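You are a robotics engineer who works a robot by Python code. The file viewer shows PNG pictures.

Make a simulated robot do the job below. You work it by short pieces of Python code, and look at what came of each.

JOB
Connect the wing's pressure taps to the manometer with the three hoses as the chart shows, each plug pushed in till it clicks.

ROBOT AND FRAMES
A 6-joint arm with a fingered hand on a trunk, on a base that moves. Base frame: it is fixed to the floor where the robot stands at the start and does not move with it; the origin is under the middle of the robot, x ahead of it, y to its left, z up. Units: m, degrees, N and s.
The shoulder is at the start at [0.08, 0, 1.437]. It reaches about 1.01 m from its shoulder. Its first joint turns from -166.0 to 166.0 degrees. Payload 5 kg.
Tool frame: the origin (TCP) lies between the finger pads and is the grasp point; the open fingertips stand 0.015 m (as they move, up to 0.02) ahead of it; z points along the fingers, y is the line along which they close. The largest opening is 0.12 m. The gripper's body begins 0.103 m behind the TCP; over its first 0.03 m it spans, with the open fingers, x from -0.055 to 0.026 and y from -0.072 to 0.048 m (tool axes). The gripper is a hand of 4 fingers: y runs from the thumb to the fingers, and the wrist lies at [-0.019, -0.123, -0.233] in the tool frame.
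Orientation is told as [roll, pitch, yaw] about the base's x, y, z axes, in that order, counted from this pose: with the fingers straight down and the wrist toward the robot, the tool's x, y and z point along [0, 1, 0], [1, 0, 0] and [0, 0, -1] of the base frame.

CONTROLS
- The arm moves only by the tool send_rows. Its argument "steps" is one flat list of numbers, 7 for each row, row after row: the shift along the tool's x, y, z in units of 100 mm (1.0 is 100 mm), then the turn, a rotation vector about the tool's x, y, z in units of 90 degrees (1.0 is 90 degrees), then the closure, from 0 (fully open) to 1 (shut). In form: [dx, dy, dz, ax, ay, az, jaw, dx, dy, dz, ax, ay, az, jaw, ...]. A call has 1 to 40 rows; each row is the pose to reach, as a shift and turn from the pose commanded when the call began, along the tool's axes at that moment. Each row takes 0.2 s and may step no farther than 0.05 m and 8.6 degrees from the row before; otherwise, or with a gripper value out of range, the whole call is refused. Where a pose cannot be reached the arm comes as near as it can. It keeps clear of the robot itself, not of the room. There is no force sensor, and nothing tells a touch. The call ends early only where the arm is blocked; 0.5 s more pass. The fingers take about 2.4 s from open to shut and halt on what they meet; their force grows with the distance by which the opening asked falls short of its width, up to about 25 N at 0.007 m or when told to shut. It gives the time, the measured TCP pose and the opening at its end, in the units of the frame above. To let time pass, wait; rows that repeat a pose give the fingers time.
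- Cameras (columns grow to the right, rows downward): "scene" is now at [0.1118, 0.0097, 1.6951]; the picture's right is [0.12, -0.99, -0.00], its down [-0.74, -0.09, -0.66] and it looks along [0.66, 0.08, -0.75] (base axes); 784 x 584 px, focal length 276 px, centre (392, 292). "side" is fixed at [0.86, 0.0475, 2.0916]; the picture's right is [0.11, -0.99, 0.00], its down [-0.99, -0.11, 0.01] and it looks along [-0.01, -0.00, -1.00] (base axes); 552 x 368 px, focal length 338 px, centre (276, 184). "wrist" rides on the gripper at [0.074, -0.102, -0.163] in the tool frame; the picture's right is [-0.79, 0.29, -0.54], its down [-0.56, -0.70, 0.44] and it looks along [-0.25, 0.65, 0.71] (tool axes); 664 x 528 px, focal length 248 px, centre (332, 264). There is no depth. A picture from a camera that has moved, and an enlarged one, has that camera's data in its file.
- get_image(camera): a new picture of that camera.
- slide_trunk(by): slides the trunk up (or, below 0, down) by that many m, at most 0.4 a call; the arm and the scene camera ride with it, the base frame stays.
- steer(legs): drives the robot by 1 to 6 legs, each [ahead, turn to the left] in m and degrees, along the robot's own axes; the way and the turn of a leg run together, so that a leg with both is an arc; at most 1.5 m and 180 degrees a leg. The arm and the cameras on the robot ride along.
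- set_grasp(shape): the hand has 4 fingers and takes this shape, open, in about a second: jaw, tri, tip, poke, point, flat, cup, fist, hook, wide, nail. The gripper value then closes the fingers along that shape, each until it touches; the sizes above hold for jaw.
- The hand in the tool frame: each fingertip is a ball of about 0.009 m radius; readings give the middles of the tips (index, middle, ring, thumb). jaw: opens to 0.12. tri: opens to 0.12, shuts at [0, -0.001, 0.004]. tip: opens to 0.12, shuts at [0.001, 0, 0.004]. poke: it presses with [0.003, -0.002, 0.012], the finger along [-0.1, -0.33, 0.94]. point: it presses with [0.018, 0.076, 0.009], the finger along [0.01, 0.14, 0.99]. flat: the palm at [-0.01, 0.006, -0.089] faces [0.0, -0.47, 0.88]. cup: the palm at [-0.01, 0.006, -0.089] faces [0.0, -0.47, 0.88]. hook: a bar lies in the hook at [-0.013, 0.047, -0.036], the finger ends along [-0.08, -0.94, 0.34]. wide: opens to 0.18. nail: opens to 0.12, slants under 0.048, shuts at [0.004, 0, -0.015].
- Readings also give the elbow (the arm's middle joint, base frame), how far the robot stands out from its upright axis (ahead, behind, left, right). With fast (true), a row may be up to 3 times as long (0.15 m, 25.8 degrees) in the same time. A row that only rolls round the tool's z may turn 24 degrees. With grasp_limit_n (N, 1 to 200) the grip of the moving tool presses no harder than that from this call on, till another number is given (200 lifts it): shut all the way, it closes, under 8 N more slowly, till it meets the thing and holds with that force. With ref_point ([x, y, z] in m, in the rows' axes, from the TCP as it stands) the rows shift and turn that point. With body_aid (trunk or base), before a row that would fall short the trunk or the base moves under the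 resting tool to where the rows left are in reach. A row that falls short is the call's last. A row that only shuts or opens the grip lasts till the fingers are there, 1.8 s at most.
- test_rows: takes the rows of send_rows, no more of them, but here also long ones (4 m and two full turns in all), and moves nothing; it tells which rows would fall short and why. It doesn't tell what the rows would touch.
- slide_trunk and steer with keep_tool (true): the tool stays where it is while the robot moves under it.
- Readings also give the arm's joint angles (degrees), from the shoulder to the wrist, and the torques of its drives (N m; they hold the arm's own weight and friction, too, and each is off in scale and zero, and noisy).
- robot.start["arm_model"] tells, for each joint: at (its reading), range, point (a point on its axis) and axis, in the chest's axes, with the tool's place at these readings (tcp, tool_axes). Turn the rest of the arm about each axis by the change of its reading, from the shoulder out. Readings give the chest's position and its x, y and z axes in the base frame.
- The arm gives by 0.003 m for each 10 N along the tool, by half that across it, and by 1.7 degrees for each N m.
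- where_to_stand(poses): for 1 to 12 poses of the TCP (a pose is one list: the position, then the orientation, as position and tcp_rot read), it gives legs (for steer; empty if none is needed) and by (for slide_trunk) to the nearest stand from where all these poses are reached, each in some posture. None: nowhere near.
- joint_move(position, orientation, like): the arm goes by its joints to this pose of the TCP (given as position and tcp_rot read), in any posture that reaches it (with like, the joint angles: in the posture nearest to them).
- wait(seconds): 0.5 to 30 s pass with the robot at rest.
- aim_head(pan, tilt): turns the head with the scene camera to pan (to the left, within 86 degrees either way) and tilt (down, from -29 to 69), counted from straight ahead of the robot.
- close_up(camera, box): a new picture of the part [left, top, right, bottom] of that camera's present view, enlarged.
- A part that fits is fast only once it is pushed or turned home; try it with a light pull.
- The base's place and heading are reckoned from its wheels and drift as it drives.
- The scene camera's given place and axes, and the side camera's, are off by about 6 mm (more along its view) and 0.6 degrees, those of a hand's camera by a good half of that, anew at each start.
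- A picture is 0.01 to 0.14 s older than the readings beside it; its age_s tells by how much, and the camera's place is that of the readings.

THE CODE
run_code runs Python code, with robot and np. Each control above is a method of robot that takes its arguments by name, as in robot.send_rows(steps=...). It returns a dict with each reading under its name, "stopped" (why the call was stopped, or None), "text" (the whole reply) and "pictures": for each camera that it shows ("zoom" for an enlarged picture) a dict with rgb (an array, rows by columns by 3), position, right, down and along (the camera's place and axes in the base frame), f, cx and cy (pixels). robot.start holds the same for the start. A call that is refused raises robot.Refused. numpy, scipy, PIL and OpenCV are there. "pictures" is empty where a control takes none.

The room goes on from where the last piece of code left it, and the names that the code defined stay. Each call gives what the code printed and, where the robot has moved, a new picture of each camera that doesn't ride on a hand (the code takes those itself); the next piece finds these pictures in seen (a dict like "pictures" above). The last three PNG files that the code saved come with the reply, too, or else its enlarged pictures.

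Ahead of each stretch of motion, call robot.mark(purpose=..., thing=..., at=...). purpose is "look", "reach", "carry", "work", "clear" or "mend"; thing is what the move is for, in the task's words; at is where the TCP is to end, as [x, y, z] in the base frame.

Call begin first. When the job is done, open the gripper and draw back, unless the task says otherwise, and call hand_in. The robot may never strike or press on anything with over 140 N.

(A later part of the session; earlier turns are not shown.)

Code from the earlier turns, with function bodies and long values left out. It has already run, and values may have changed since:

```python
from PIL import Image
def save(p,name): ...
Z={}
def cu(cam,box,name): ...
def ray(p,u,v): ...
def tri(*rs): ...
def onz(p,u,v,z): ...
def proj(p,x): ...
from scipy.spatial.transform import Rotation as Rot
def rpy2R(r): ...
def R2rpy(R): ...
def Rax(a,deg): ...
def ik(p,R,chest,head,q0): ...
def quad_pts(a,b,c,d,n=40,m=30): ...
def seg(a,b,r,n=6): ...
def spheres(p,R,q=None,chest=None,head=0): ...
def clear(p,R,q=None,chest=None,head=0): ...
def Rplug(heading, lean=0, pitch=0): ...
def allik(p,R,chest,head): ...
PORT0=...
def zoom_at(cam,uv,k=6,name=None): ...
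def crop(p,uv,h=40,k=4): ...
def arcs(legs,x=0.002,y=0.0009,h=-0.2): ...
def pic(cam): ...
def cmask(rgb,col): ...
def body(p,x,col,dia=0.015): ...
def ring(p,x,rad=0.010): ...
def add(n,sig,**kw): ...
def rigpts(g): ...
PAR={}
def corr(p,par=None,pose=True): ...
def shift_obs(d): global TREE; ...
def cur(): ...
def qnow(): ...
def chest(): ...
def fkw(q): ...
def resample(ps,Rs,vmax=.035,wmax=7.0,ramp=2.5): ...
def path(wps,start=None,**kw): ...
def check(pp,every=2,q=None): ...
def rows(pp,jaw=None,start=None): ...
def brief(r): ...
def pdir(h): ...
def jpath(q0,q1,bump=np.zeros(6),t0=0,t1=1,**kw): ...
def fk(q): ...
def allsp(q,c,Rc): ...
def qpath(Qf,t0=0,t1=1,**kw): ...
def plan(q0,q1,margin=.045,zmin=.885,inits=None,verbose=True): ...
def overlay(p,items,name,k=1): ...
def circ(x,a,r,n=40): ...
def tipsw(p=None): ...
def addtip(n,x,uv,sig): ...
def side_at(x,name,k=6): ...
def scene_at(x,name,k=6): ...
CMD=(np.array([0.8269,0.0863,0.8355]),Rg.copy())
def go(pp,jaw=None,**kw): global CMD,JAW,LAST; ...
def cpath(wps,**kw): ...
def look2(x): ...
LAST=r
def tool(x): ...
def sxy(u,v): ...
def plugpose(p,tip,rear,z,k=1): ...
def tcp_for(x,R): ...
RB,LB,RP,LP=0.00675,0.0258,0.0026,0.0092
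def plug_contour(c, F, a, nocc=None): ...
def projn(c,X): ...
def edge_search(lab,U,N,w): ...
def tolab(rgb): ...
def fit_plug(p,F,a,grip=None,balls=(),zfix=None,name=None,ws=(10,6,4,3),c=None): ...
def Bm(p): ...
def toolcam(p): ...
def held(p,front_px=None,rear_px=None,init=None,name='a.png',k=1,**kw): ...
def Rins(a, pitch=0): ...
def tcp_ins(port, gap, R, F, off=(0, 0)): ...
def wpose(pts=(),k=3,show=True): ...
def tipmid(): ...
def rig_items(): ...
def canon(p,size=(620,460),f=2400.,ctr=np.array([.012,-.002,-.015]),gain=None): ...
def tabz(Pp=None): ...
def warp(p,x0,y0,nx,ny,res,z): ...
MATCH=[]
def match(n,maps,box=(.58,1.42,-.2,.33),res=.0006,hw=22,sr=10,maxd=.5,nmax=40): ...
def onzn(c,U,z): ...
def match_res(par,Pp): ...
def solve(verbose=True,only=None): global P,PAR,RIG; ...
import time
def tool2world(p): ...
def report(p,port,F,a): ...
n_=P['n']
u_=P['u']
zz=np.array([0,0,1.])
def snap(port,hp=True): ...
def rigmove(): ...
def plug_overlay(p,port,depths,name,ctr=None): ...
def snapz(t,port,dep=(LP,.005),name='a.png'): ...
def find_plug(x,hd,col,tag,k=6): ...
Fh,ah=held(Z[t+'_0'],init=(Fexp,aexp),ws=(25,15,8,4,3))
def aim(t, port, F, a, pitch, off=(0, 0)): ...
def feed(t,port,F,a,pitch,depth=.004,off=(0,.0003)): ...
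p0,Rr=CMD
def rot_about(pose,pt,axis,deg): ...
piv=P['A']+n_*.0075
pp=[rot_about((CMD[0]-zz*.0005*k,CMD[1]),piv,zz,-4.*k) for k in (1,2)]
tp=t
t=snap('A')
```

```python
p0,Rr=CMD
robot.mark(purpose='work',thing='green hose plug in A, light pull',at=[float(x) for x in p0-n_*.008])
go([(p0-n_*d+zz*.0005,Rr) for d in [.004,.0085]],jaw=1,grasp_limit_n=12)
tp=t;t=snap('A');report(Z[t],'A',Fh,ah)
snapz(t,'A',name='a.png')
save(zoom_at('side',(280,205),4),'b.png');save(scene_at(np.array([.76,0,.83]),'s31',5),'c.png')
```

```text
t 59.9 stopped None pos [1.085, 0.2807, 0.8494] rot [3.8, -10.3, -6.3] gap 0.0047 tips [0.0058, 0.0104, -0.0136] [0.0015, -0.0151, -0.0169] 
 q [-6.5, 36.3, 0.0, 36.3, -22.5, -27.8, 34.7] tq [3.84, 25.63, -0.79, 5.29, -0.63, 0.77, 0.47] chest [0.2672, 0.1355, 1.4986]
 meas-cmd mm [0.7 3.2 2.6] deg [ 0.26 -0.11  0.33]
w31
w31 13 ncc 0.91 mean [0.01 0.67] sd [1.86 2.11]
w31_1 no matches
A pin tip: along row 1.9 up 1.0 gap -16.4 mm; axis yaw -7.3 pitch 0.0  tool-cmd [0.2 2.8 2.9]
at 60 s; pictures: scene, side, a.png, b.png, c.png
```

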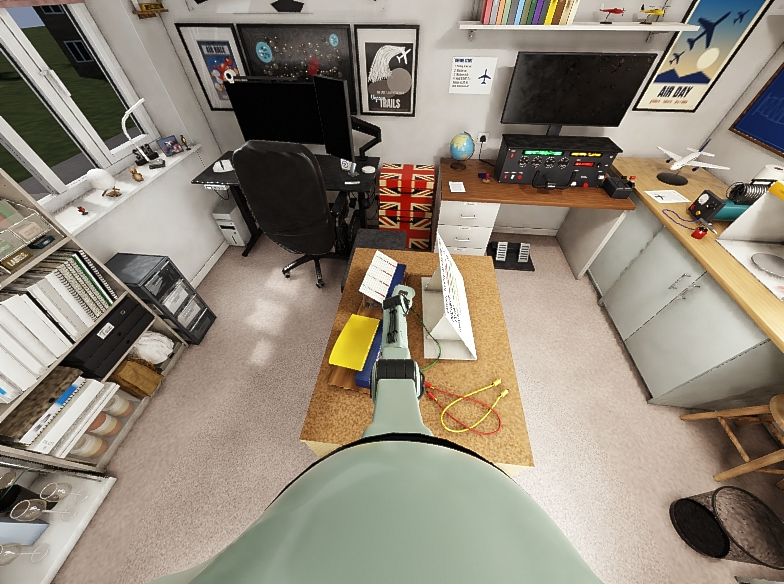

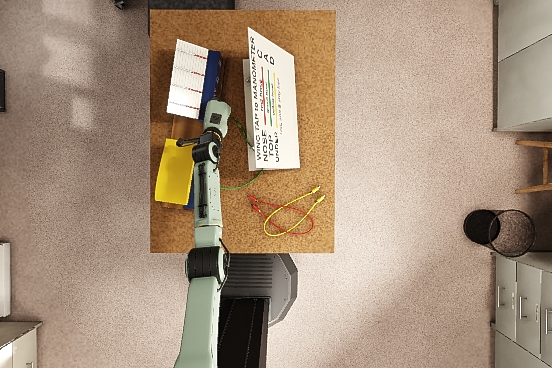

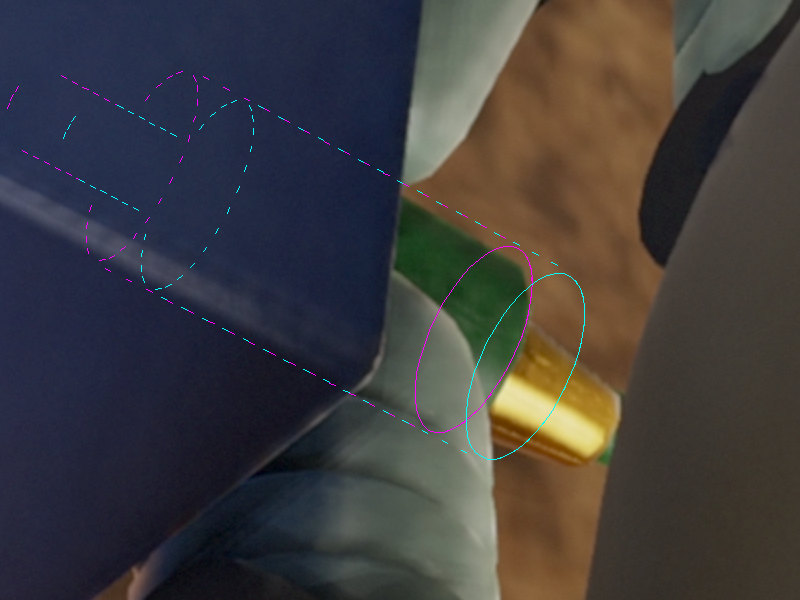

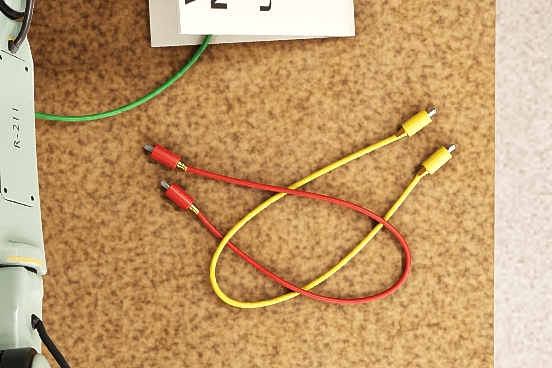

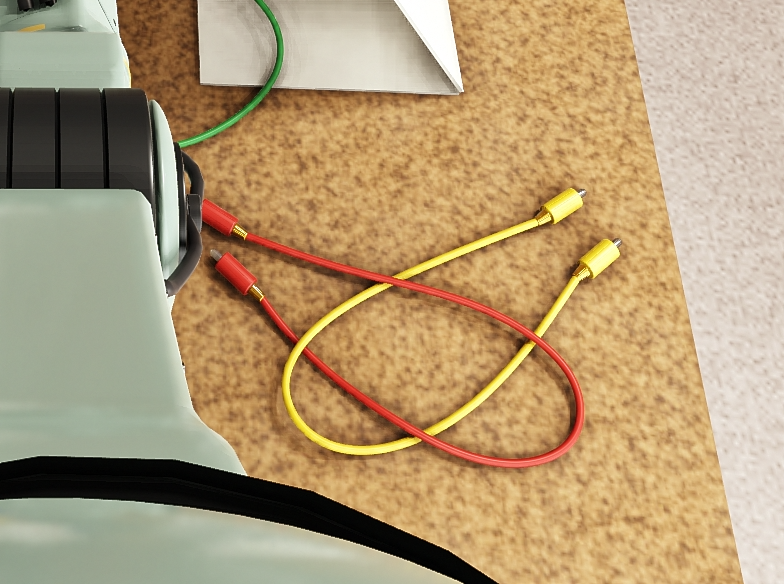

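```python
ZC=tabz()+RB
pz=zoom_at('side',(280,205),4,'ov');pz['ep']=1;pz['pose']='t';c=corr(pz)
def guess(c,tip,rear):
    A=onz(c,*tip,ZC);B=onz(c,*rear,ZC);return (A+B)/2,np.degrees(np.arctan2(*(A-B)[1::-1]))
PLG={}
for k,a,b in [('r1',(153,149),(179,163)),('r2',(169,187),(190,205)),('y1',(429,115),(405,131)),('y2',(448,152),(426,169))]:
    x,h=guess(c,a,b);PLG[k]=find_plug(x,h,k[0],k+'now')
Image.fromarray(np.vstack([np.hstack([np.array(Image.open(k+'now.png').resize((600,450))) for k in ks]) for ks in (('r1','r2'),('y1','y2'))])).save('a.png')
F,h=PLG['r2'];g=F-.018*pdir(h)
for uv in [(179,163),(187,167),(200,171),(215,175),(235,180),(260,186)]:
    d=onz(c,*uv,ZC-.002)-g;print('r1 strand along/index side',round(d@pdir(h),4),round(d@pdir(h-90),4))
```

```text
r1now front [0.7916 0.1316 0.8283] heading 67.8 rms 0.19
r2now front [0.758  0.1131 0.8283] heading 56.8 rms 0.13
y1now front [ 0.8525 -0.1219  0.8283] heading -49.2 rms 0.48
y2now front [ 0.8208 -0.1442  0.8283] heading -44.0 rms 0.41
r1 strand along/index side 0.0258 0.0239
r1 strand along/index side 0.0176 0.0258
r1 strand along/index side 0.0057 0.0307
r1 strand along/index side -0.0076 0.0368
r1 strand along/index side -0.0252 0.0452
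r1 strand along/index side -0.0471 0.0559
at 60 s; pictures: y1now.png, y2now.png, a.png
```

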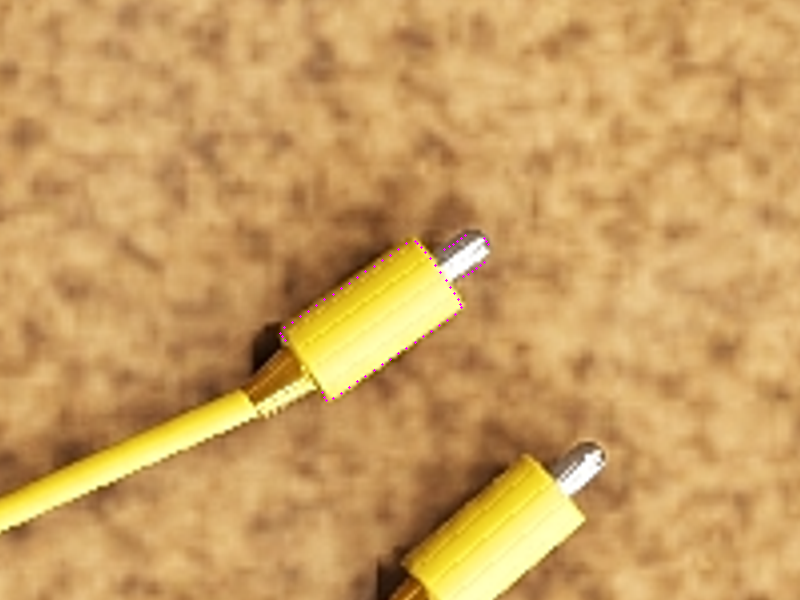

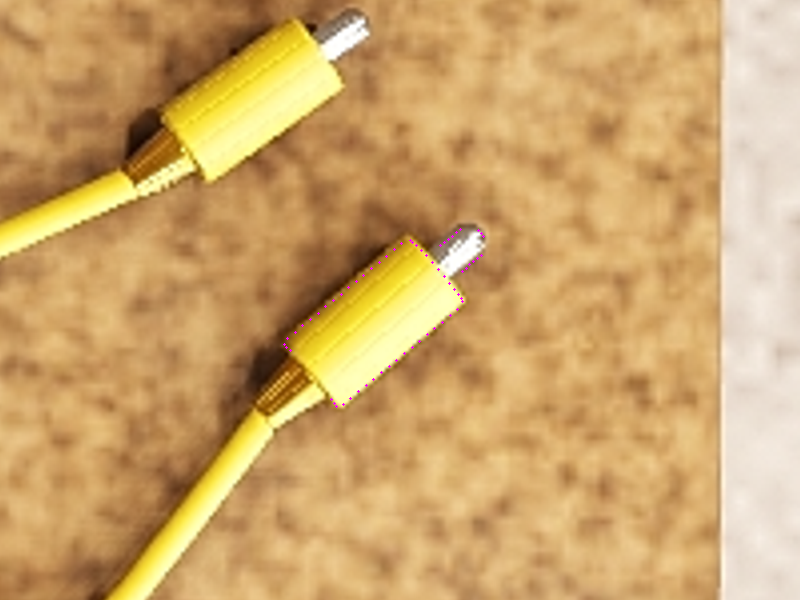

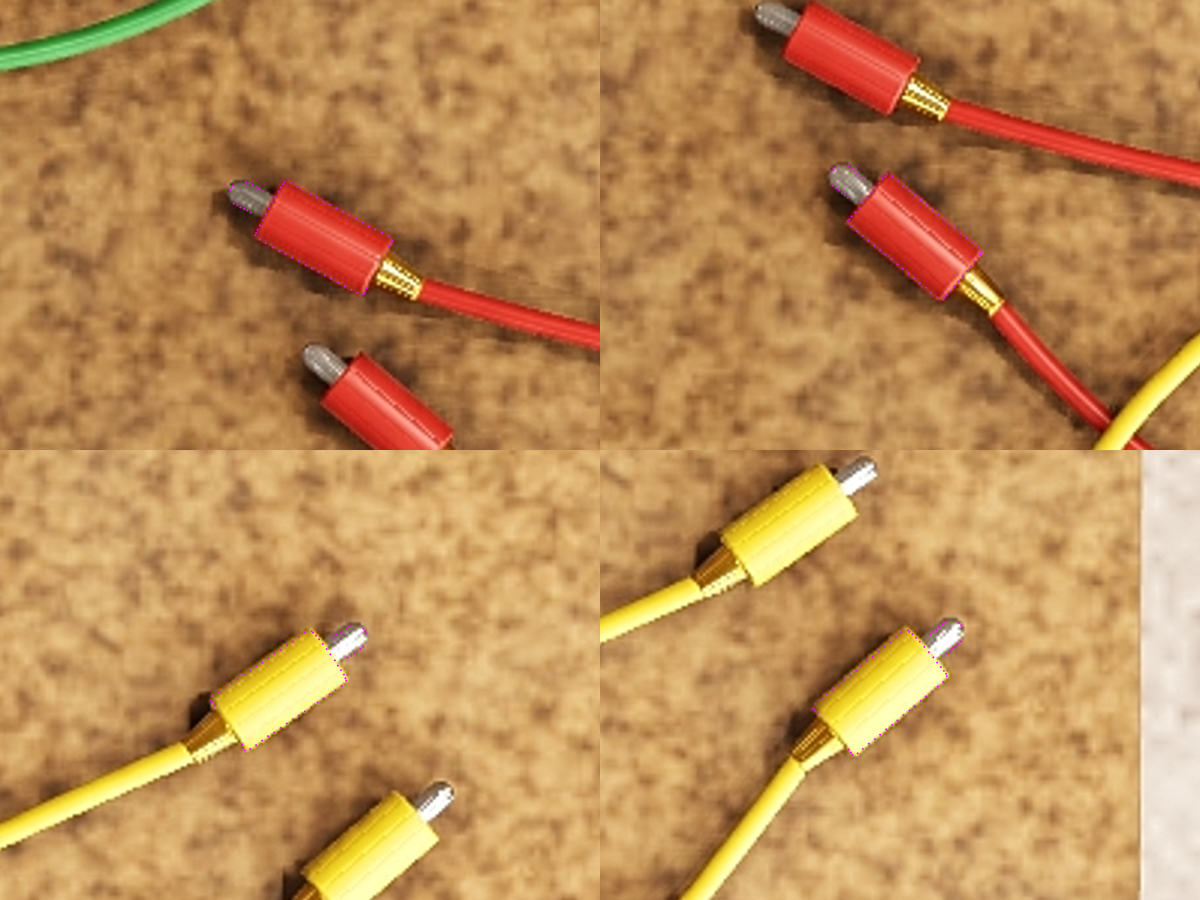

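```python
def grasp_plan(F,h,lean=10,nudge=0.,back=.0195):
    R=Rplug(h,lean);g=np.array([*(F-back*pdir(h))[:2],0]);th=pdir(h+90);s=np.sign(nudge)
    if nudge:
        a=g+th*s*.0068;b=g+th*(s*.0068+nudge)
        return R,[tcp_for(a+zz*.862,R),tcp_for(a+zz*.842,R)],[tcp_for(a*(1-w)+b*w+zz*z,R) for w,z in ((.45,.838),(.85,.8325),(1,.828))]
    return R,[tcp_for(g+zz*.862,R),tcp_for(g+zz*.840,R)],[tcp_for(g+zz*.832,R),tcp_for(g+zz*.828,R)]
p0,Rr=CMD
Rg,hov,dn=grasp_plan(*PLG['r2'],nudge=.011)
pp=cpath([(p0+zz*.028-n_*.012,Rr),([.98,.245,.892],Rplug(82,4,8)),([.84,.18,.885],Rplug(68,8,3)),(hov[0],Rg),(hov[1],Rg)],vmax=.035,wmax=7.5)+[(x,Rg) for x in dn];check(pp)
```

```text
0 [1.084 0.275 0.853] [  4. -10.  -7.] [ -6.  36.  38. -22. -29.  34.]  c:0.067(wrist) w:0.059(hand6) m:0.044(hand6) b:0.011(hand16)
2 [1.06  0.258 0.885] [ 4. -9. -7.] [ -5.  28.  58. -15. -41.  26.]  c:0.052(wrist) w:0.06(hand6) m:0.065(hand0) b:0.025(hand0)
4 [0.994 0.248 0.892] [ 4. -8. -8.] [ -5.  17.  77. -13. -50.  24.]  c:0.06(wrist) w:0.062(hand6) b:0.037(hand0)
6 [0.93  0.227 0.891] [  6.  -6. -13.] [ -5.   8.  89. -14. -56.  28.]  c:0.063(hand28) b:0.057(hand3)
8 [0.87  0.198 0.888] [  7.  -4. -19.] [ -3.  -0.  99. -14. -59.  32.]  c:0.068(hand18)
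10 [0.814 0.162 0.881] [  8.  -2. -24.] [  1.  -8. 106. -13. -61.  34.] 
12 [0.764 0.12  0.866] [  9.  -1. -29.] [  8. -14. 110. -11. -58.  32.] 
14 [0.741 0.1   0.832] [ 10.   0. -33.] [ 11. -17. 107. -11. -53.  35.] 
16 [0.737 0.102 0.822] [ 10.   0. -33.] [ 11. -17. 105. -12. -51.  36.] 
18 [0.732 0.106 0.812] [ 10.   0. -33.] [ 10. -18. 104. -13. -50.  37.]
at 60 s; pictures: none, as the robot has not moved
```

```python
tr=robot.test_rows(steps=rows(pp,.77,CMD))['text'];print(tr)
assert 'every row is in reach' in tr
robot.mark(purpose='clear',thing='green hose plug in A',at=[float(x) for x in p0+zz*.028-n_*.012])
go([(p0+n_*.002+zz*.002,Rr)],jaw=.77)
robot.mark(purpose='reach',thing='red hose plug',at=[float(x) for x in dn[-1]])
go(pp,jaw=.77)
t=wpose([tipmid()],4,show=False);save(Z[t+'_0'],'a.png');save(side_at(P['A']-n_*.03,'chk'),'b.png');save(zoom_at('side',(250,180),3),'c.png')
```

```text
would fall short: row 14, 15, 16, 17, 18, 19 (row 14: the arm would meet the robot's body; short by 0.005 m and 1.0 degrees; the last pose is in reach with the trunk moved by 0.05 m; with body_aid the robot looks for a place from which the rows are in reach)
fingertips at the last pose, as now bent (base frame): [[0.742, 0.102, 0.826], [0.717, 0.088, 0.878], [0.702, 0.07, 0.883], [0.718, 0.112, 0.829]]
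Traceback (most recent call last):
  File "code67", line 3, in <module>
    assert 'every row is in reach' in tr
           ^^^^^^^^^^^^^^^^^^^^^^^^^^^^^
AssertionError
at 60 s; pictures: scene, side
```

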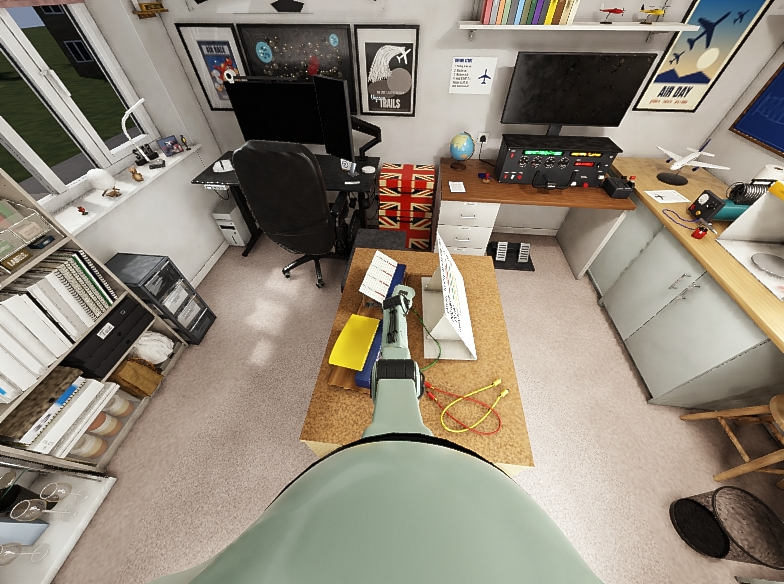

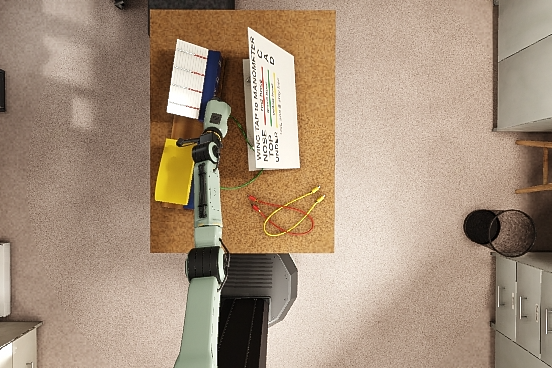

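```python
c0,h0=chest()
for dz in [0,.03,.06]:
    for pz_ in (hov[0],dn[-1]):
        q,e=ik(pz_,Rg,c0+[0,0,dz],h0,np.array([10,-18,104,-13,-50,37.]));print(dz,q.round(1),(c0+[0,0,dz]+Rax(zz,h0)@fk(q)[2][2]).round(3))
for lean in (0,5):
    R2,hv,d2=grasp_plan(*PLG['r2'],lean=lean,nudge=.011);q,e=ik(d2[-1],R2,c0+[0,0,.06],h0,q);print(lean,q.round(1))
print(LAST['trunk travel left (down, up)'])
```

```text
0 [ 11.1 -16.9 109.  -10.8 -55.3  34. ] [0.266 0.151 1.098]
0 [  9.9 -17.6 103.8 -12.6 -49.8  37. ] [0.261 0.15  1.099]
0.03 [ 11.1 -16.4 103.5 -11.6 -50.5  35.2] [0.27  0.151 1.127]
0.03 [  9.9 -16.7  97.9 -13.6 -45.   38.5] [0.267 0.149 1.128]
0.06 [ 11.1 -15.5  97.7 -12.5 -45.6  36.6] [0.276 0.15  1.156]
0.06 [  9.9 -15.4  91.6 -15.  -40.1  40.3] [0.276 0.149 1.156]
0 [  3.  -13.1  91.1 -27.3 -49.9  48.1]
5 [  6.4 -14.4  91.6 -21.8 -44.9  44.9]
[-0.777, 0.063]
at 60 s; pictures: none, as the robot has not moved
```

```python
p0,Rr=CMD
robot.mark(purpose='clear',thing='green hose plug in A',at=[float(x) for x in p0+zz*.075-n_*.012])
go([(p0+n_*.002+zz*.002,Rr),(p0+zz*.008-n_*.003,Rr),(p0+zz*.018-n_*.012-u_*.005,Rr)],jaw=.77)
def trunk(by):
    global LAST,CMD
    r=robot.slide_trunk(by=by);LAST=r;brief(r);CMD=(CMD[0]+zz*by,CMD[1]);print(' meas-cmd',((cur()[0]-CMD[0])*1e3).round(1))
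check([CMD],1)
c0,h0=chest()
print([clear(CMD[0]+zz*d,CMD[1],qnow(),c0+zz*d,h0)['chart'] for d in (.02,.04,.06)])
trunk(.06)
Rg,hov,dn=grasp_plan(*PLG['r2'],lean=7,nudge=.011)
pp=cpath([([.97,.245,.915],Rplug(82,4,8)),([.84,.18,.895],Rplug(68,7,3)),(hov[0],Rg),(hov[1],Rg)],vmax=.035,wmax=7.5)+[(x,Rg) for x in dn];check(pp)
print(robot.test_rows(steps=rows(pp,.77,CMD))['text'])
save(side_at(P['A']-n_*.03,'chk'),'b.png')
```

```text
t 61.0 stopped None pos [1.0774, 0.2668, 0.8651] rot [3.6, -10.4, -6.4] gap 0.0256 tips [0.0042, 0.0212, -0.0147] [0.0015, -0.0237, -0.0159] 
 q [-5.5, 32.5, 0.0, 46.1, -17.8, -33.2, 28.9] tq [0.74, 28.51, -1.01, 7.06, -0.31, 2.28, 0.61] chest [0.2671, 0.135, 1.4986]
 meas-cmd mm [-1.5  1.1  0.3] deg [ 0.06 -0.19  0.19]
0 [1.079 0.266 0.865] [  4. -10.  -7.] [ -6.  33.  46. -18. -33.  29.]  c:0.057(wrist) w:0.061(hand6) m:0.057(hand6) b:0.019(hand1)
[(0.057, 'wrist'), (0.061, 'wrist'), (0.068, 'wrist')]
t 62.3 stopped None pos [1.0784, 0.2659, 0.9236] rot [3.6, -10.3, -6.3] gap 0.0278 tips [0.004, 0.0229, -0.0158] [0.0035, -0.0234, -0.0173] 
 q [-5.4, 32.4, 0.0, 46.4, -17.6, -33.4, 28.6] tq [1.28, 27.28, -0.58, 7.6, -0.09, 2.07, 0.49] chest [0.2665, 0.1347, 1.5574]
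 meas-cmd [-0.5  0.2 -1.2]
0 [1.072 0.265 0.924] [  4. -10.  -7.] [ -6.  31.  48. -18. -35.  29.]  c:0.068(wrist) w:0.076(hand3) m:0.066(hand0) b:0.039(hand0)
2 [1.021 0.258 0.92 ] [ 4. -9. -7.] [ -6.  22.  64. -16. -41.  27.]  c:0.068(wrist) w:0.059(hand3) m:0.079(hand12) b:0.045(hand1)
4 [0.956 0.241 0.913] [ 4. -8. -9.] [ -6.  12.  78. -15. -47.  27.]  c:0.076(hand28) w:0.072(hand3) b:0.053(hand0)
6 [0.895 0.213 0.906] [  6.  -5. -16.] [ -5.   4.  88. -16. -51.  33.]  c:0.067(hand32) b:0.075(hand3)
8 [0.838 0.179 0.895] [  7.  -3. -22.] [ -2.  -4.  95. -16. -54.  37.]  c:0.069(hand32)
10 [0.787 0.139 0.879] [  7.  -2. -27.] [  3. -10.  99. -16. -52.  37.] 
12 [0.742 0.1   0.852] [  7.  -0. -32.] [  9. -15.  99. -16. -49.  38.] 
14 [0.741 0.099 0.826] [  7.   0. -33.] [  9. -14.  94. -18. -45.  41.] 
16 [0.733 0.104 0.816] [  7.   0. -33.] [  8. -15.  93. -19. -44.  43.] 
17 [0.731 0.105 0.812] [  7.   0. -33.] [  7. -15.  92. -19. -43.  43.] 
every row is in reach
fingertips at the last pose, as now bent (base frame): [[0.751, 0.094, 0.826], [0.717, 0.092, 0.865], [0.701, 0.075, 0.872], [0.711, 0.119, 0.828]]
at 62 s; pictures: scene, side, b.png
```

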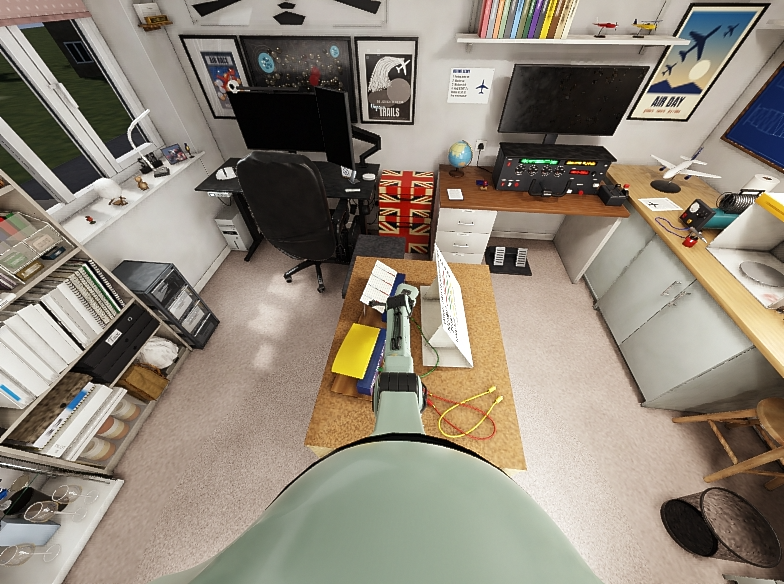

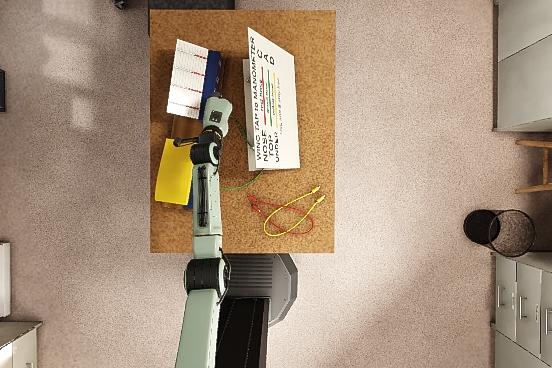

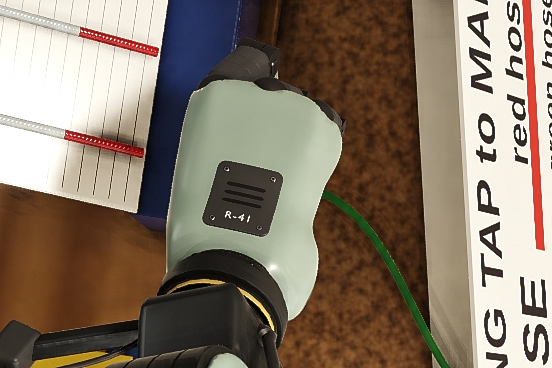

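```python
robot.mark(purpose='reach',thing='red hose plug',at=[float(x) for x in dn[-1]])
go(pp,jaw=.77)
t=wpose([tipmid()],4,show=False);save(Z[t+'_0'],'a.png');save(side_at(P['A']-n_*.03,'chk'),'b.png');save(zoom_at('side',(250,180),3),'c.png')
```

```text
t 66.3 stopped None pos [0.7319, 0.105, 0.8136] rot [7.2, 0.0, -33.0] gap 0.0285 tips [0.004, 0.0229, -0.0158] [0.0034, -0.0232, -0.0172] 
 q [7.9, -14.8, 0.0, 92.2, -18.4, -43.2, 42.3] tq [1.75, 5.27, -0.67, 4.9, -0.25, 0.5, 0.43] chest [0.266, 0.1353, 1.5564]
 meas-cmd mm [0.6 0.2 2. ] deg [ 0.17 -0.11  0.23]
w32
at 66 s; pictures: scene, side, a.png, b.png, c.png
```

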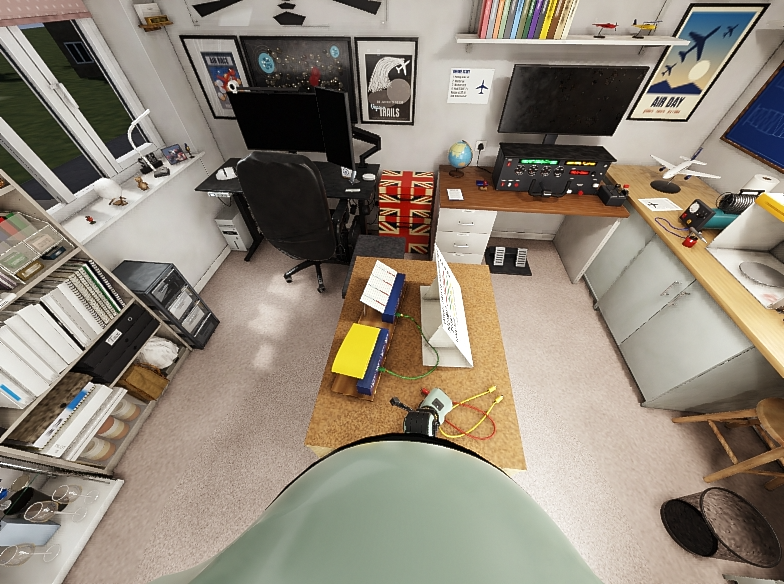

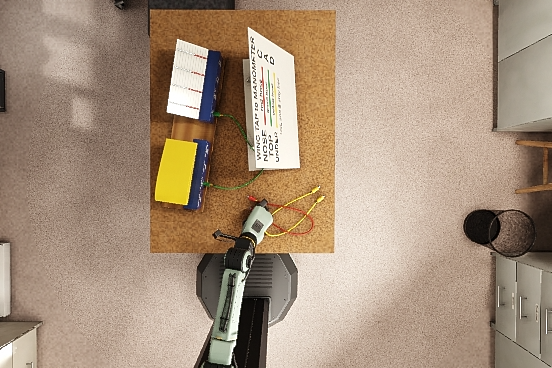

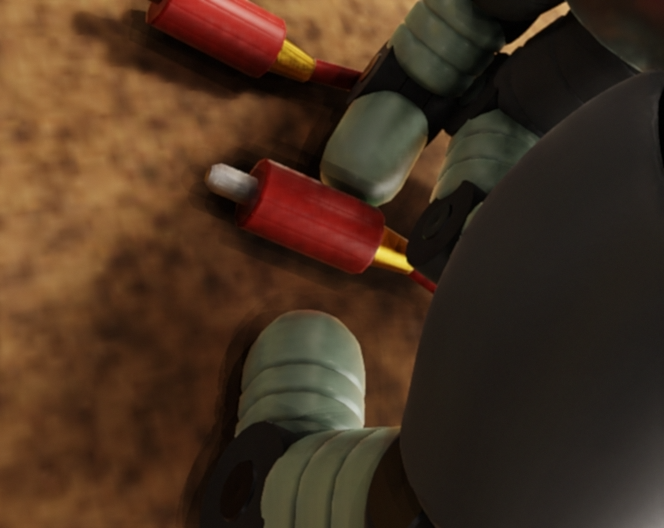

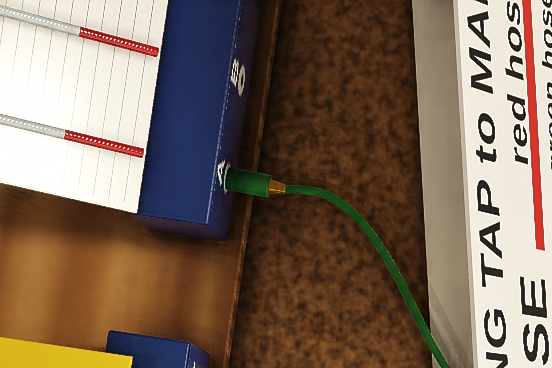

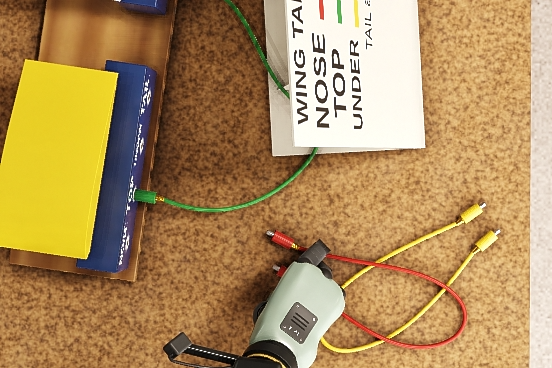

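```python
p0,Rr=CMD
go([(p0+zz*.0005,Rr)]*2,jaw=1,grasp_limit_n=6)
t=wpose([tipmid()],6,show=False)
Fh,ah=held(Z[t+'_0'],init=(np.array([.023,-.001,-.013]),np.array([.99,0,.12])),ws=(25,15,8,4,3))
p0,Rr=CMD
aexp=np.array([.999,-.02,0.0]);Fexp=np.array([Fh[0]+.0003,-.0015,-.014])
Ri=Rins(aexp,6);pe=tcp_ins('NOSE',.018,Ri,Fexp)
up=[(p0+zz*z,Rr) for z in (.004,.012)]
pp=up+path([(p0+zz*.036+[.008,.04,0],Rplug(66,5,2)),(pe-n_*.03+zz*.004,Ri),(pe,Ri)],start=up[-1],vmax=.028,wmax=6);check(pp)
print(robot.test_rows(steps=rows(pp,1,CMD))['text'])
```

```text
t 67.2 stopped None pos [0.7304, 0.1062, 0.8131] rot [7.2, 0.1, -33.0] gap 0.0165 tips [0.0047, 0.015, -0.0154] [0.0032, -0.0183, -0.0173] 
 q [7.8, -14.9, 0.0, 92.4, -18.5, -43.4, 42.5] tq [1.6, 5.44, -0.96, 4.43, -0.06, 0.41, 0.41] chest [0.2662, 0.1351, 1.5564]
 meas-cmd mm [-0.9  1.4  1. ] deg [ 0.22 -0.03  0.23]
w33
F [ 0.023   0.0003 -0.0114] axis [0.9901 0.0584 0.1279] lean 7.4 yaw 3.3 rms 0.92 40 mid [ 0.004  -0.0007 -0.0163] grip behind front 0.0195 off [ 0.0003  0.0002 -0.0024]
0 [0.731 0.105 0.816] [  7.   0. -33.] [  8. -15.  93. -19. -44.  43.] 
2 [0.732 0.109 0.828] [  7.  -0. -32.] [  7. -15.  95. -18. -46.  42.] 
4 [0.739 0.145 0.848] [  5.  -2. -24.] [  1. -16.  99. -19. -47.  38.] 
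6 [0.754 0.189 0.851] [  3.  -4. -13.] [ -5. -14.  97. -19. -45.  33.] 
8 [0.763 0.235 0.851] [ 0. -6. -3.] [-11. -13.  95. -20. -43.  29.]  w:0.073(hand31) b:0.055(hand6)
10 [0.763 0.256 0.848] [ 0. -6. -3.] [-15. -12.  94. -23. -44.  35.]  w:0.051(hand31) b:0.034(hand6)
every row is in reach
fingertips at the last pose, as now bent (base frame): [[0.775, 0.26, 0.863], [0.752, 0.246, 0.903], [0.746, 0.224, 0.912], [0.743, 0.26, 0.861]]
at 67 s; pictures: scene, side, a.png
```

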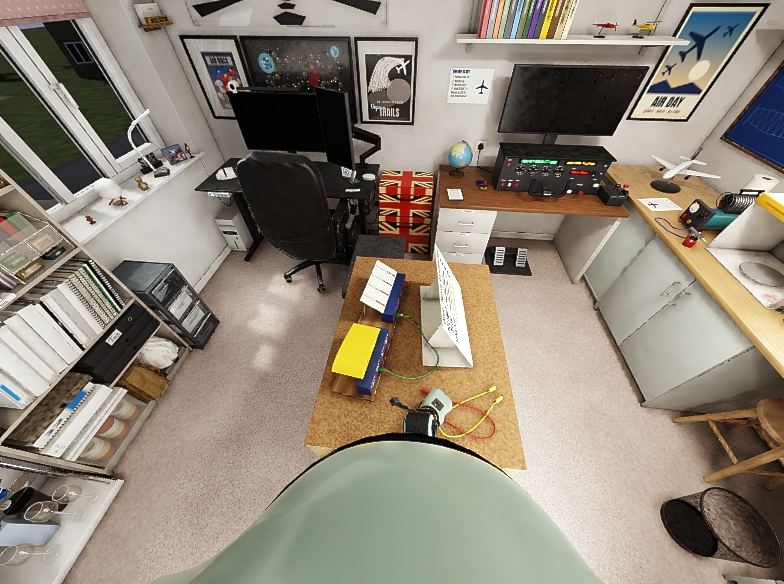

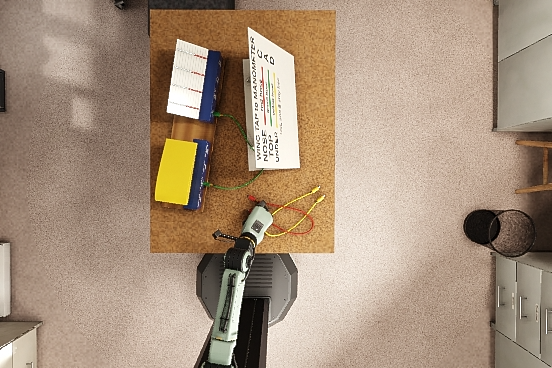

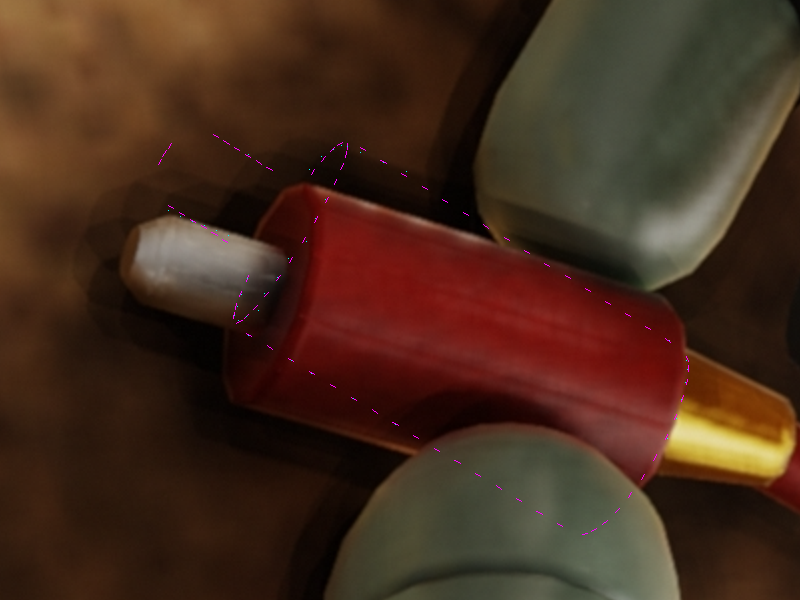

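```python
def score(p,c,F,a,lab,balls):
    X,U,N,K=plug_contour(c,F,a);ok=np.ones(len(U),bool)
    for b,r in balls:
        d=X-c['position'];d/=np.linalg.norm(d,axis=1)[:,None];ok&=np.linalg.norm(np.cross(b-c['position'],d),axis=1)>r
    E,g=edge_search(lab,U,N,1.5);return np.sqrt(g[ok]).mean()
def held2(p,back=.019,name='a.png'):
    c=toolcam(p);tp=p['tips'];mid=(tp[0]+tp[3])/2+[0,.001,0];balls=[(tp[3]+[0,.001,0],.0125),(tp[0],.0105)];lab=tolab(p['rgb']);cand=[]
    for yw in range(-16,13,4):
        for ln in (-12,-4,4,12):
            for dz in (-.001,.001,.003,.005):
                for b in (back-.003,back-.001,back+.001,back+.003):
                    a=np.array([1,np.tan(np.radians(yw)),np.tan(np.radians(ln))]);a/=np.linalg.norm(a);F=mid+[0,0,dz]+a*b
                    X,U,N,K=plug_contour(c,F,a);E,g=edge_search(lab,U[::2],N[::2],6);cand.append((np.sqrt(g).mean(),F,a))
    cand.sort(key=lambda x:-x[0]);res=[]
    for s_,F,a in cand[:8]:
        F,a,rms,n=fit_plug(p,F,a,grip=mid,balls=balls,c=c,ws=(12,6,4));res.append((score(p,c,F,a,lab,balls),F,a))
    res.sort(key=lambda x:-x[0]);print('scores',[round(x[0],2) for x in res])
    return held(p,init=res[0][1:],ws=(4,3),name=name)
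t0=time.time();Fh,ah=held2(Z[t+'_0']);print(time.time()-t0)
```

```text
scores [np.float64(2.52), np.float64(2.51), np.float64(2.51), np.float64(2.5), np.float64(2.5), np.float64(2.5), np.float64(2.49), np.float64(2.17)]
F [ 0.0242 -0.0068 -0.0155] axis [ 0.96  -0.276  0.048] lean 2.9 yaw -16.0 rms 0.7 56 mid [ 0.004  -0.0007 -0.0163] grip behind front 0.0212 off [0.0001 0.0003 0.0002]
4.391743421554565
at 67 s; pictures: a.png
```

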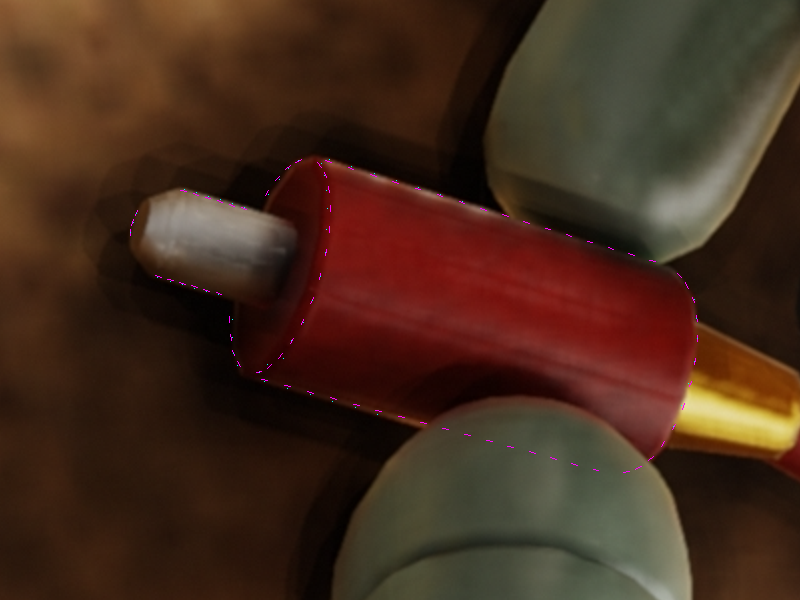

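```python
aexp=np.array([.998,-.06,0.0]);Fexp=np.array([.0248,-.0025,-.0145])
Ri=Rins(aexp,6);pe=tcp_ins('NOSE',.020,Ri,Fexp)
pp=up+path([(p0+zz*.036+[.008,.04,0],Rplug(66,5,2)),(pe-n_*.03+zz*.004,Ri),(pe,Ri)],start=up[-1],vmax=.028,wmax=6)
robot.mark(purpose='carry',thing='red hose plug to NOSE',at=[float(x) for x in pe])
go(pp,jaw=1)
t=snap('NOSE');save(Z[t],'b.png')
Fh,ah=held2(Z[t+'_0'],.020);report(Z[t],'NOSE',Fh,ah)
```

```text
t 69.8 stopped None pos [0.7624, 0.2522, 0.8457] rot [0.5, -6.0, -5.9] gap 0.0064 tips [0.0063, 0.0118, -0.0132] [0.0034, -0.0158, -0.0158] 
 q [-15.5, -11.8, 0.0, 93.7, -25.0, -44.8, 38.7] tq [2.31, 9.69, -1.04, 7.64, -0.4, 1.83, 0.57] chest [0.2667, 0.1352, 1.5567]
 meas-cmd mm [-0.6 -0.3 -1.3] deg [ 0.14 -0.02 -0.32]
w34
w34 60 ncc 0.81 mean [-1.75  0.65] sd [0.98 0.43]
w34_1 42 ncc 0.96 mean [-2.35  0.7 ] sd [0.38 0.2 ]
scores [np.float64(2.48), np.float64(2.48), np.float64(2.48), np.float64(2.48), np.float64(2.48), np.float64(2.48), np.float64(2.17), np.float64(2.13)]
F [ 0.0241 -0.0057 -0.0145] axis [ 0.9776 -0.2098 -0.0192] lean -1.1 yaw -12.1 rms 0.46 51 mid [ 0.0049 -0.001  -0.0145] grip behind front 0.0198 off [ 0.0001  0.0005 -0.0004]
NOSE pin tip: along row -5.8 up -1.7 gap 22.8 mm; axis yaw 8.6 pitch 0.4  tool-cmd [-1.4 -2.  -1.4]
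at 70 s; pictures: scene, side, b.png, a.png
```

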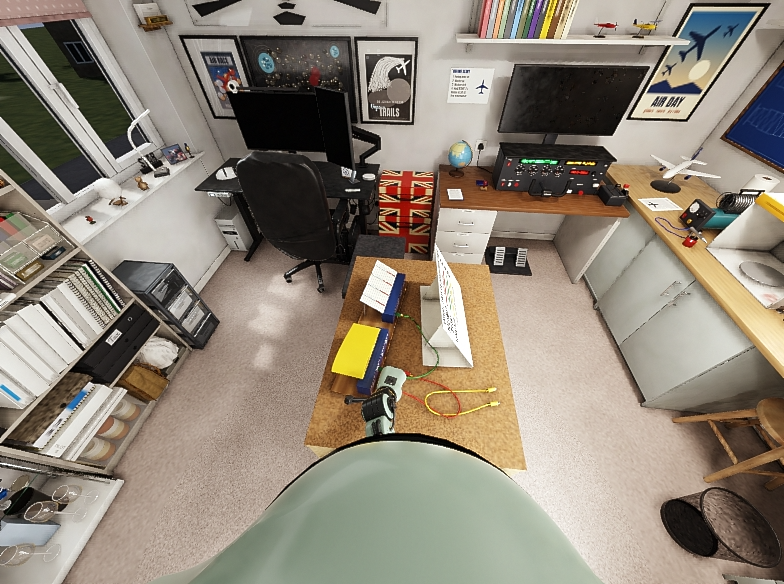

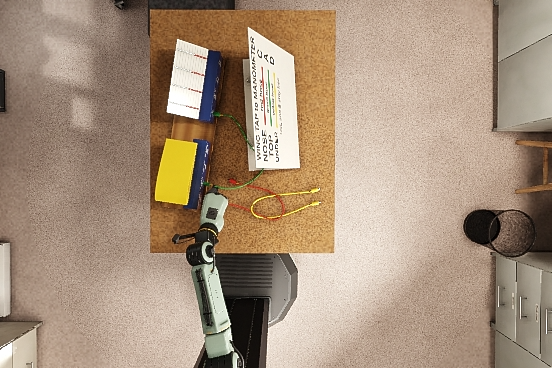

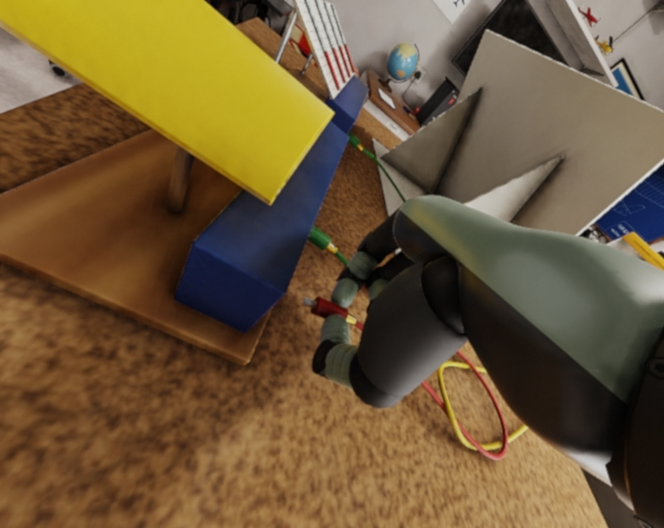

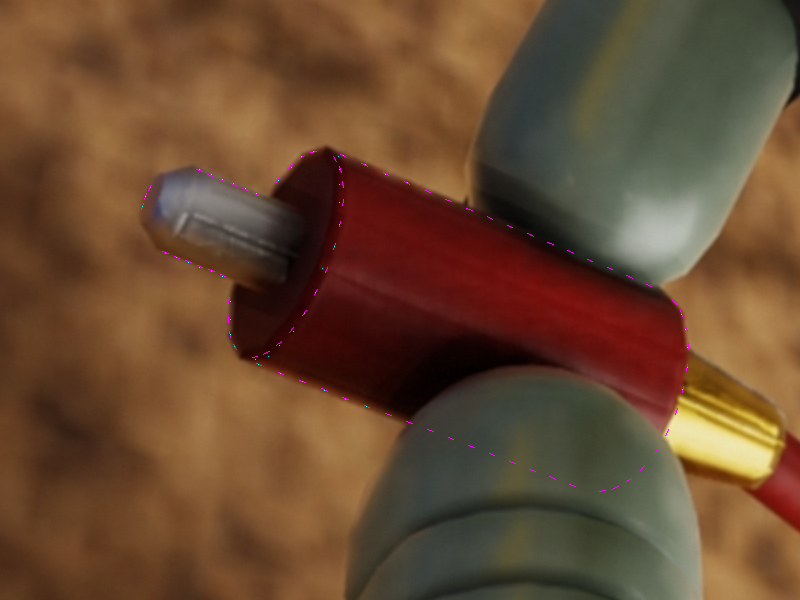

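```python
def extra(t,x,k,name):
    w=Z[t];p=zoom_at('wrist',proj(corr(w),x),k)
    for kk in ['position','right','down','along','pose','ep','tcp','tips','cmd']: p[kk]=w[kk]
    Z[name]=p;return p
def rig_items(b='WM',e=.001):
    it=[('line',circ(P[k],n_,.009),'red') for k in PORT0 if ('M' if k in 'ABCD' else 'W') in b]
    Q=lambda k:P[k]+u_*e*(1 if k[1]=='F' else -1)
    for bb in b:
        for ed in [('NRt','FRt'),('NRb','FRb'),('NRt','NRb'),('FRt','FRb'),('NRt','NLt'),('FRt','FLt'),('NRb','NLb'),('NLt','NLb')]: it.append(('line',[Q(bb+ed[0]),Q(bb+ed[1])],'lime'))
    return it
p=extra(t,P['WNRt']+n_*.015,3.5,t+'_x');overlay(p,rig_items('W'),'a.png',2)
print(PAR['pose_'+t]*1e3)
for n,mm,A,B,s in [x for x in MATCH if x[0].startswith(t)]: print(n,mm,len(A),((onzn(corr(Z[n]),A,tabz())-onzn(corr(Z[mm]),B,tabz()))[:,:2]*1e3).std(0).round(2))
```

```text
[-0.5669 -0.5571 -0.5783  0.4871  0.7885  1.6628]
w34 t_hose 9 [0.1  0.25]
w34 t0_p1 5 [0.07 0.04]
w34 t0_p2 2 [0.14 0.08]
w34 m1 18 [0.3  0.16]
w34 m3 6 [0.15 0.11]
w34_1 t0_p1 6 [0.05 0.06]
w34_1 t0_p2 1 [0. 0.]
w34_1 m1 32 [0.06 0.05]
w34_1 m2 1 [0. 0.]
at 70 s; pictures: a.png
```

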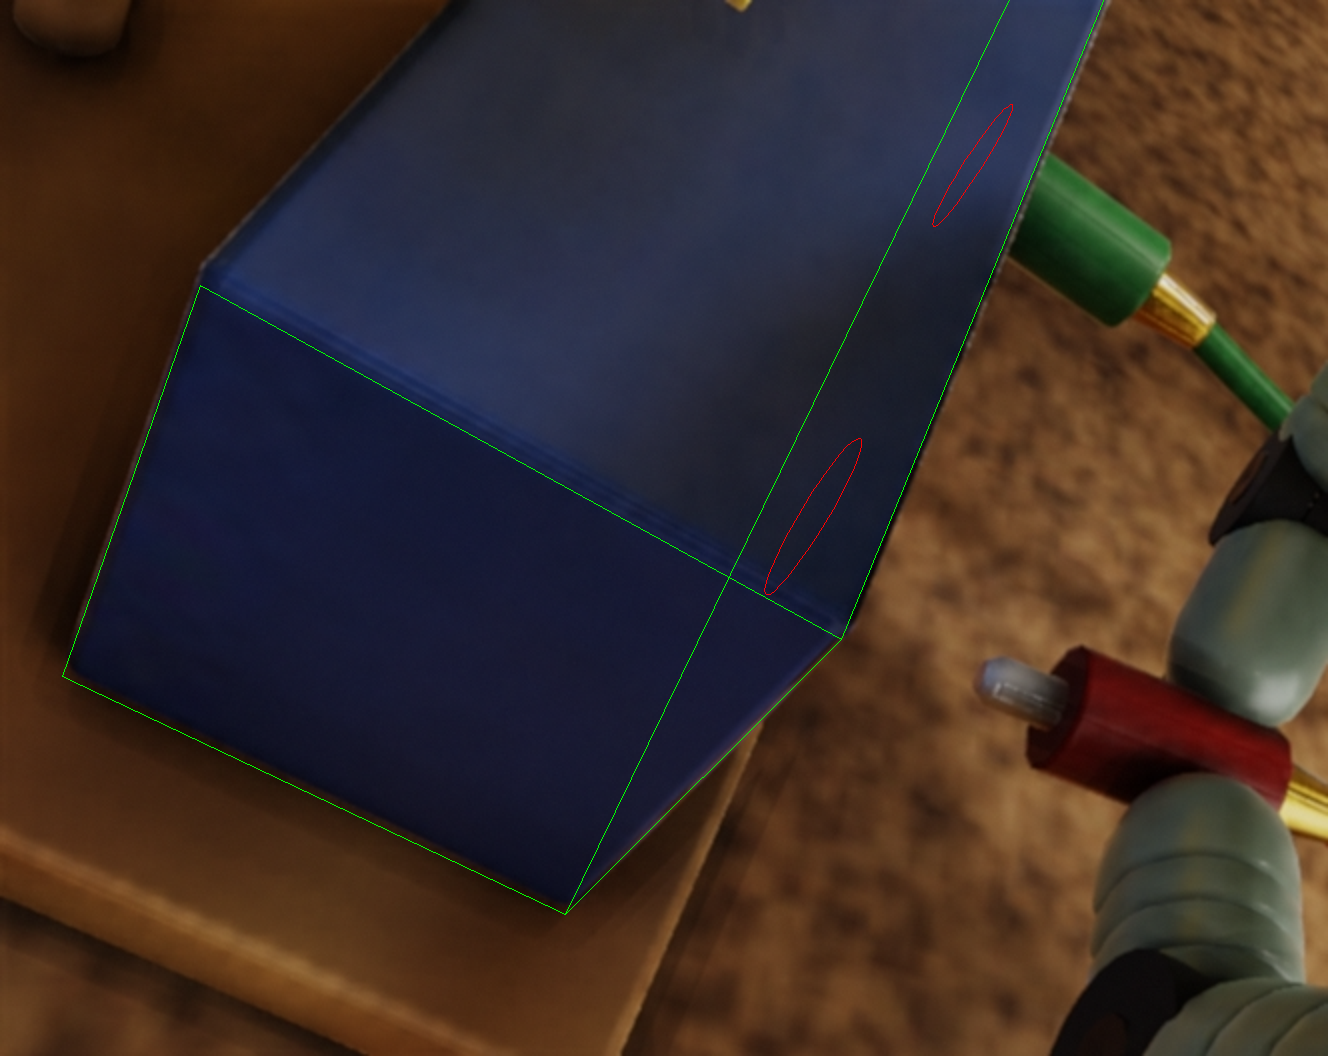

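```python
pf,Rf=aim(t,'NOSE',Fh,ah,6,(.0005,0))
pp=cpath([(pf-n_*.0155,Rf)],vmax=.006,wmax=4);check(pp,2)
go(pp,jaw=1)
t=snap('NOSE')
Fh,ah=held(Z[t+'_0'],init=(Fh,ah),ws=(15,8,4,3));report(Z[t],'NOSE',Fh,ah)
```

```text
0 [0.763 0.253 0.847] [ 0. -6. -6.] [-16. -11.  94. -26. -46.  40.]  w:0.055(hand31) b:0.034(hand6)
2 [0.764 0.257 0.848] [  0.  -6. -11.] [-19. -10.  93. -31. -50.  49.]  w:0.052(hand9) b:0.026(hand6)
4 [0.764 0.259 0.849] [ -0.  -6. -14.] [-21. -10.  92. -34. -53.  54.]  w:0.048(hand9) b:0.021(hand6)
t 71.2 stopped None pos [0.7621, 0.2578, 0.8497] rot [0.3, -5.7, -14.3] gap 0.0064 tips [0.0063, 0.0118, -0.0132] [0.0034, -0.0158, -0.0158] 
 q [-20.9, -9.9, 0.0, 92.7, -33.5, -52.6, 54.0] tq [1.39, 10.64, -1.07, 7.35, -0.83, 1.32, 0.5] chest [0.2665, 0.1351, 1.5567]
 meas-cmd mm [-2.4 -1.1  0.8] deg [ 0.38  0.24 -0.14]
w35
w35 57 ncc 0.82 mean [-0.1   0.72] sd [0.43 0.23]
w35_1 38 ncc 0.95 mean [-0.4  0.9] sd [0.12 0.13]
F [ 0.0236 -0.005  -0.0134] axis [ 0.9772 -0.2121 -0.012 ] lean -0.7 yaw -12.2 rms 0.53 48 mid [ 0.0049 -0.001  -0.0145] grip behind front 0.0192 off [-0.     -0.     -0.0013]
NOSE pin tip: along row 0.5 up 0.3 gap 14.6 mm; axis yaw 0.2 pitch -0.3  tool-cmd [-1.9 -0.5 -0.1]
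at 71 s; pictures: scene, side, a.png
```

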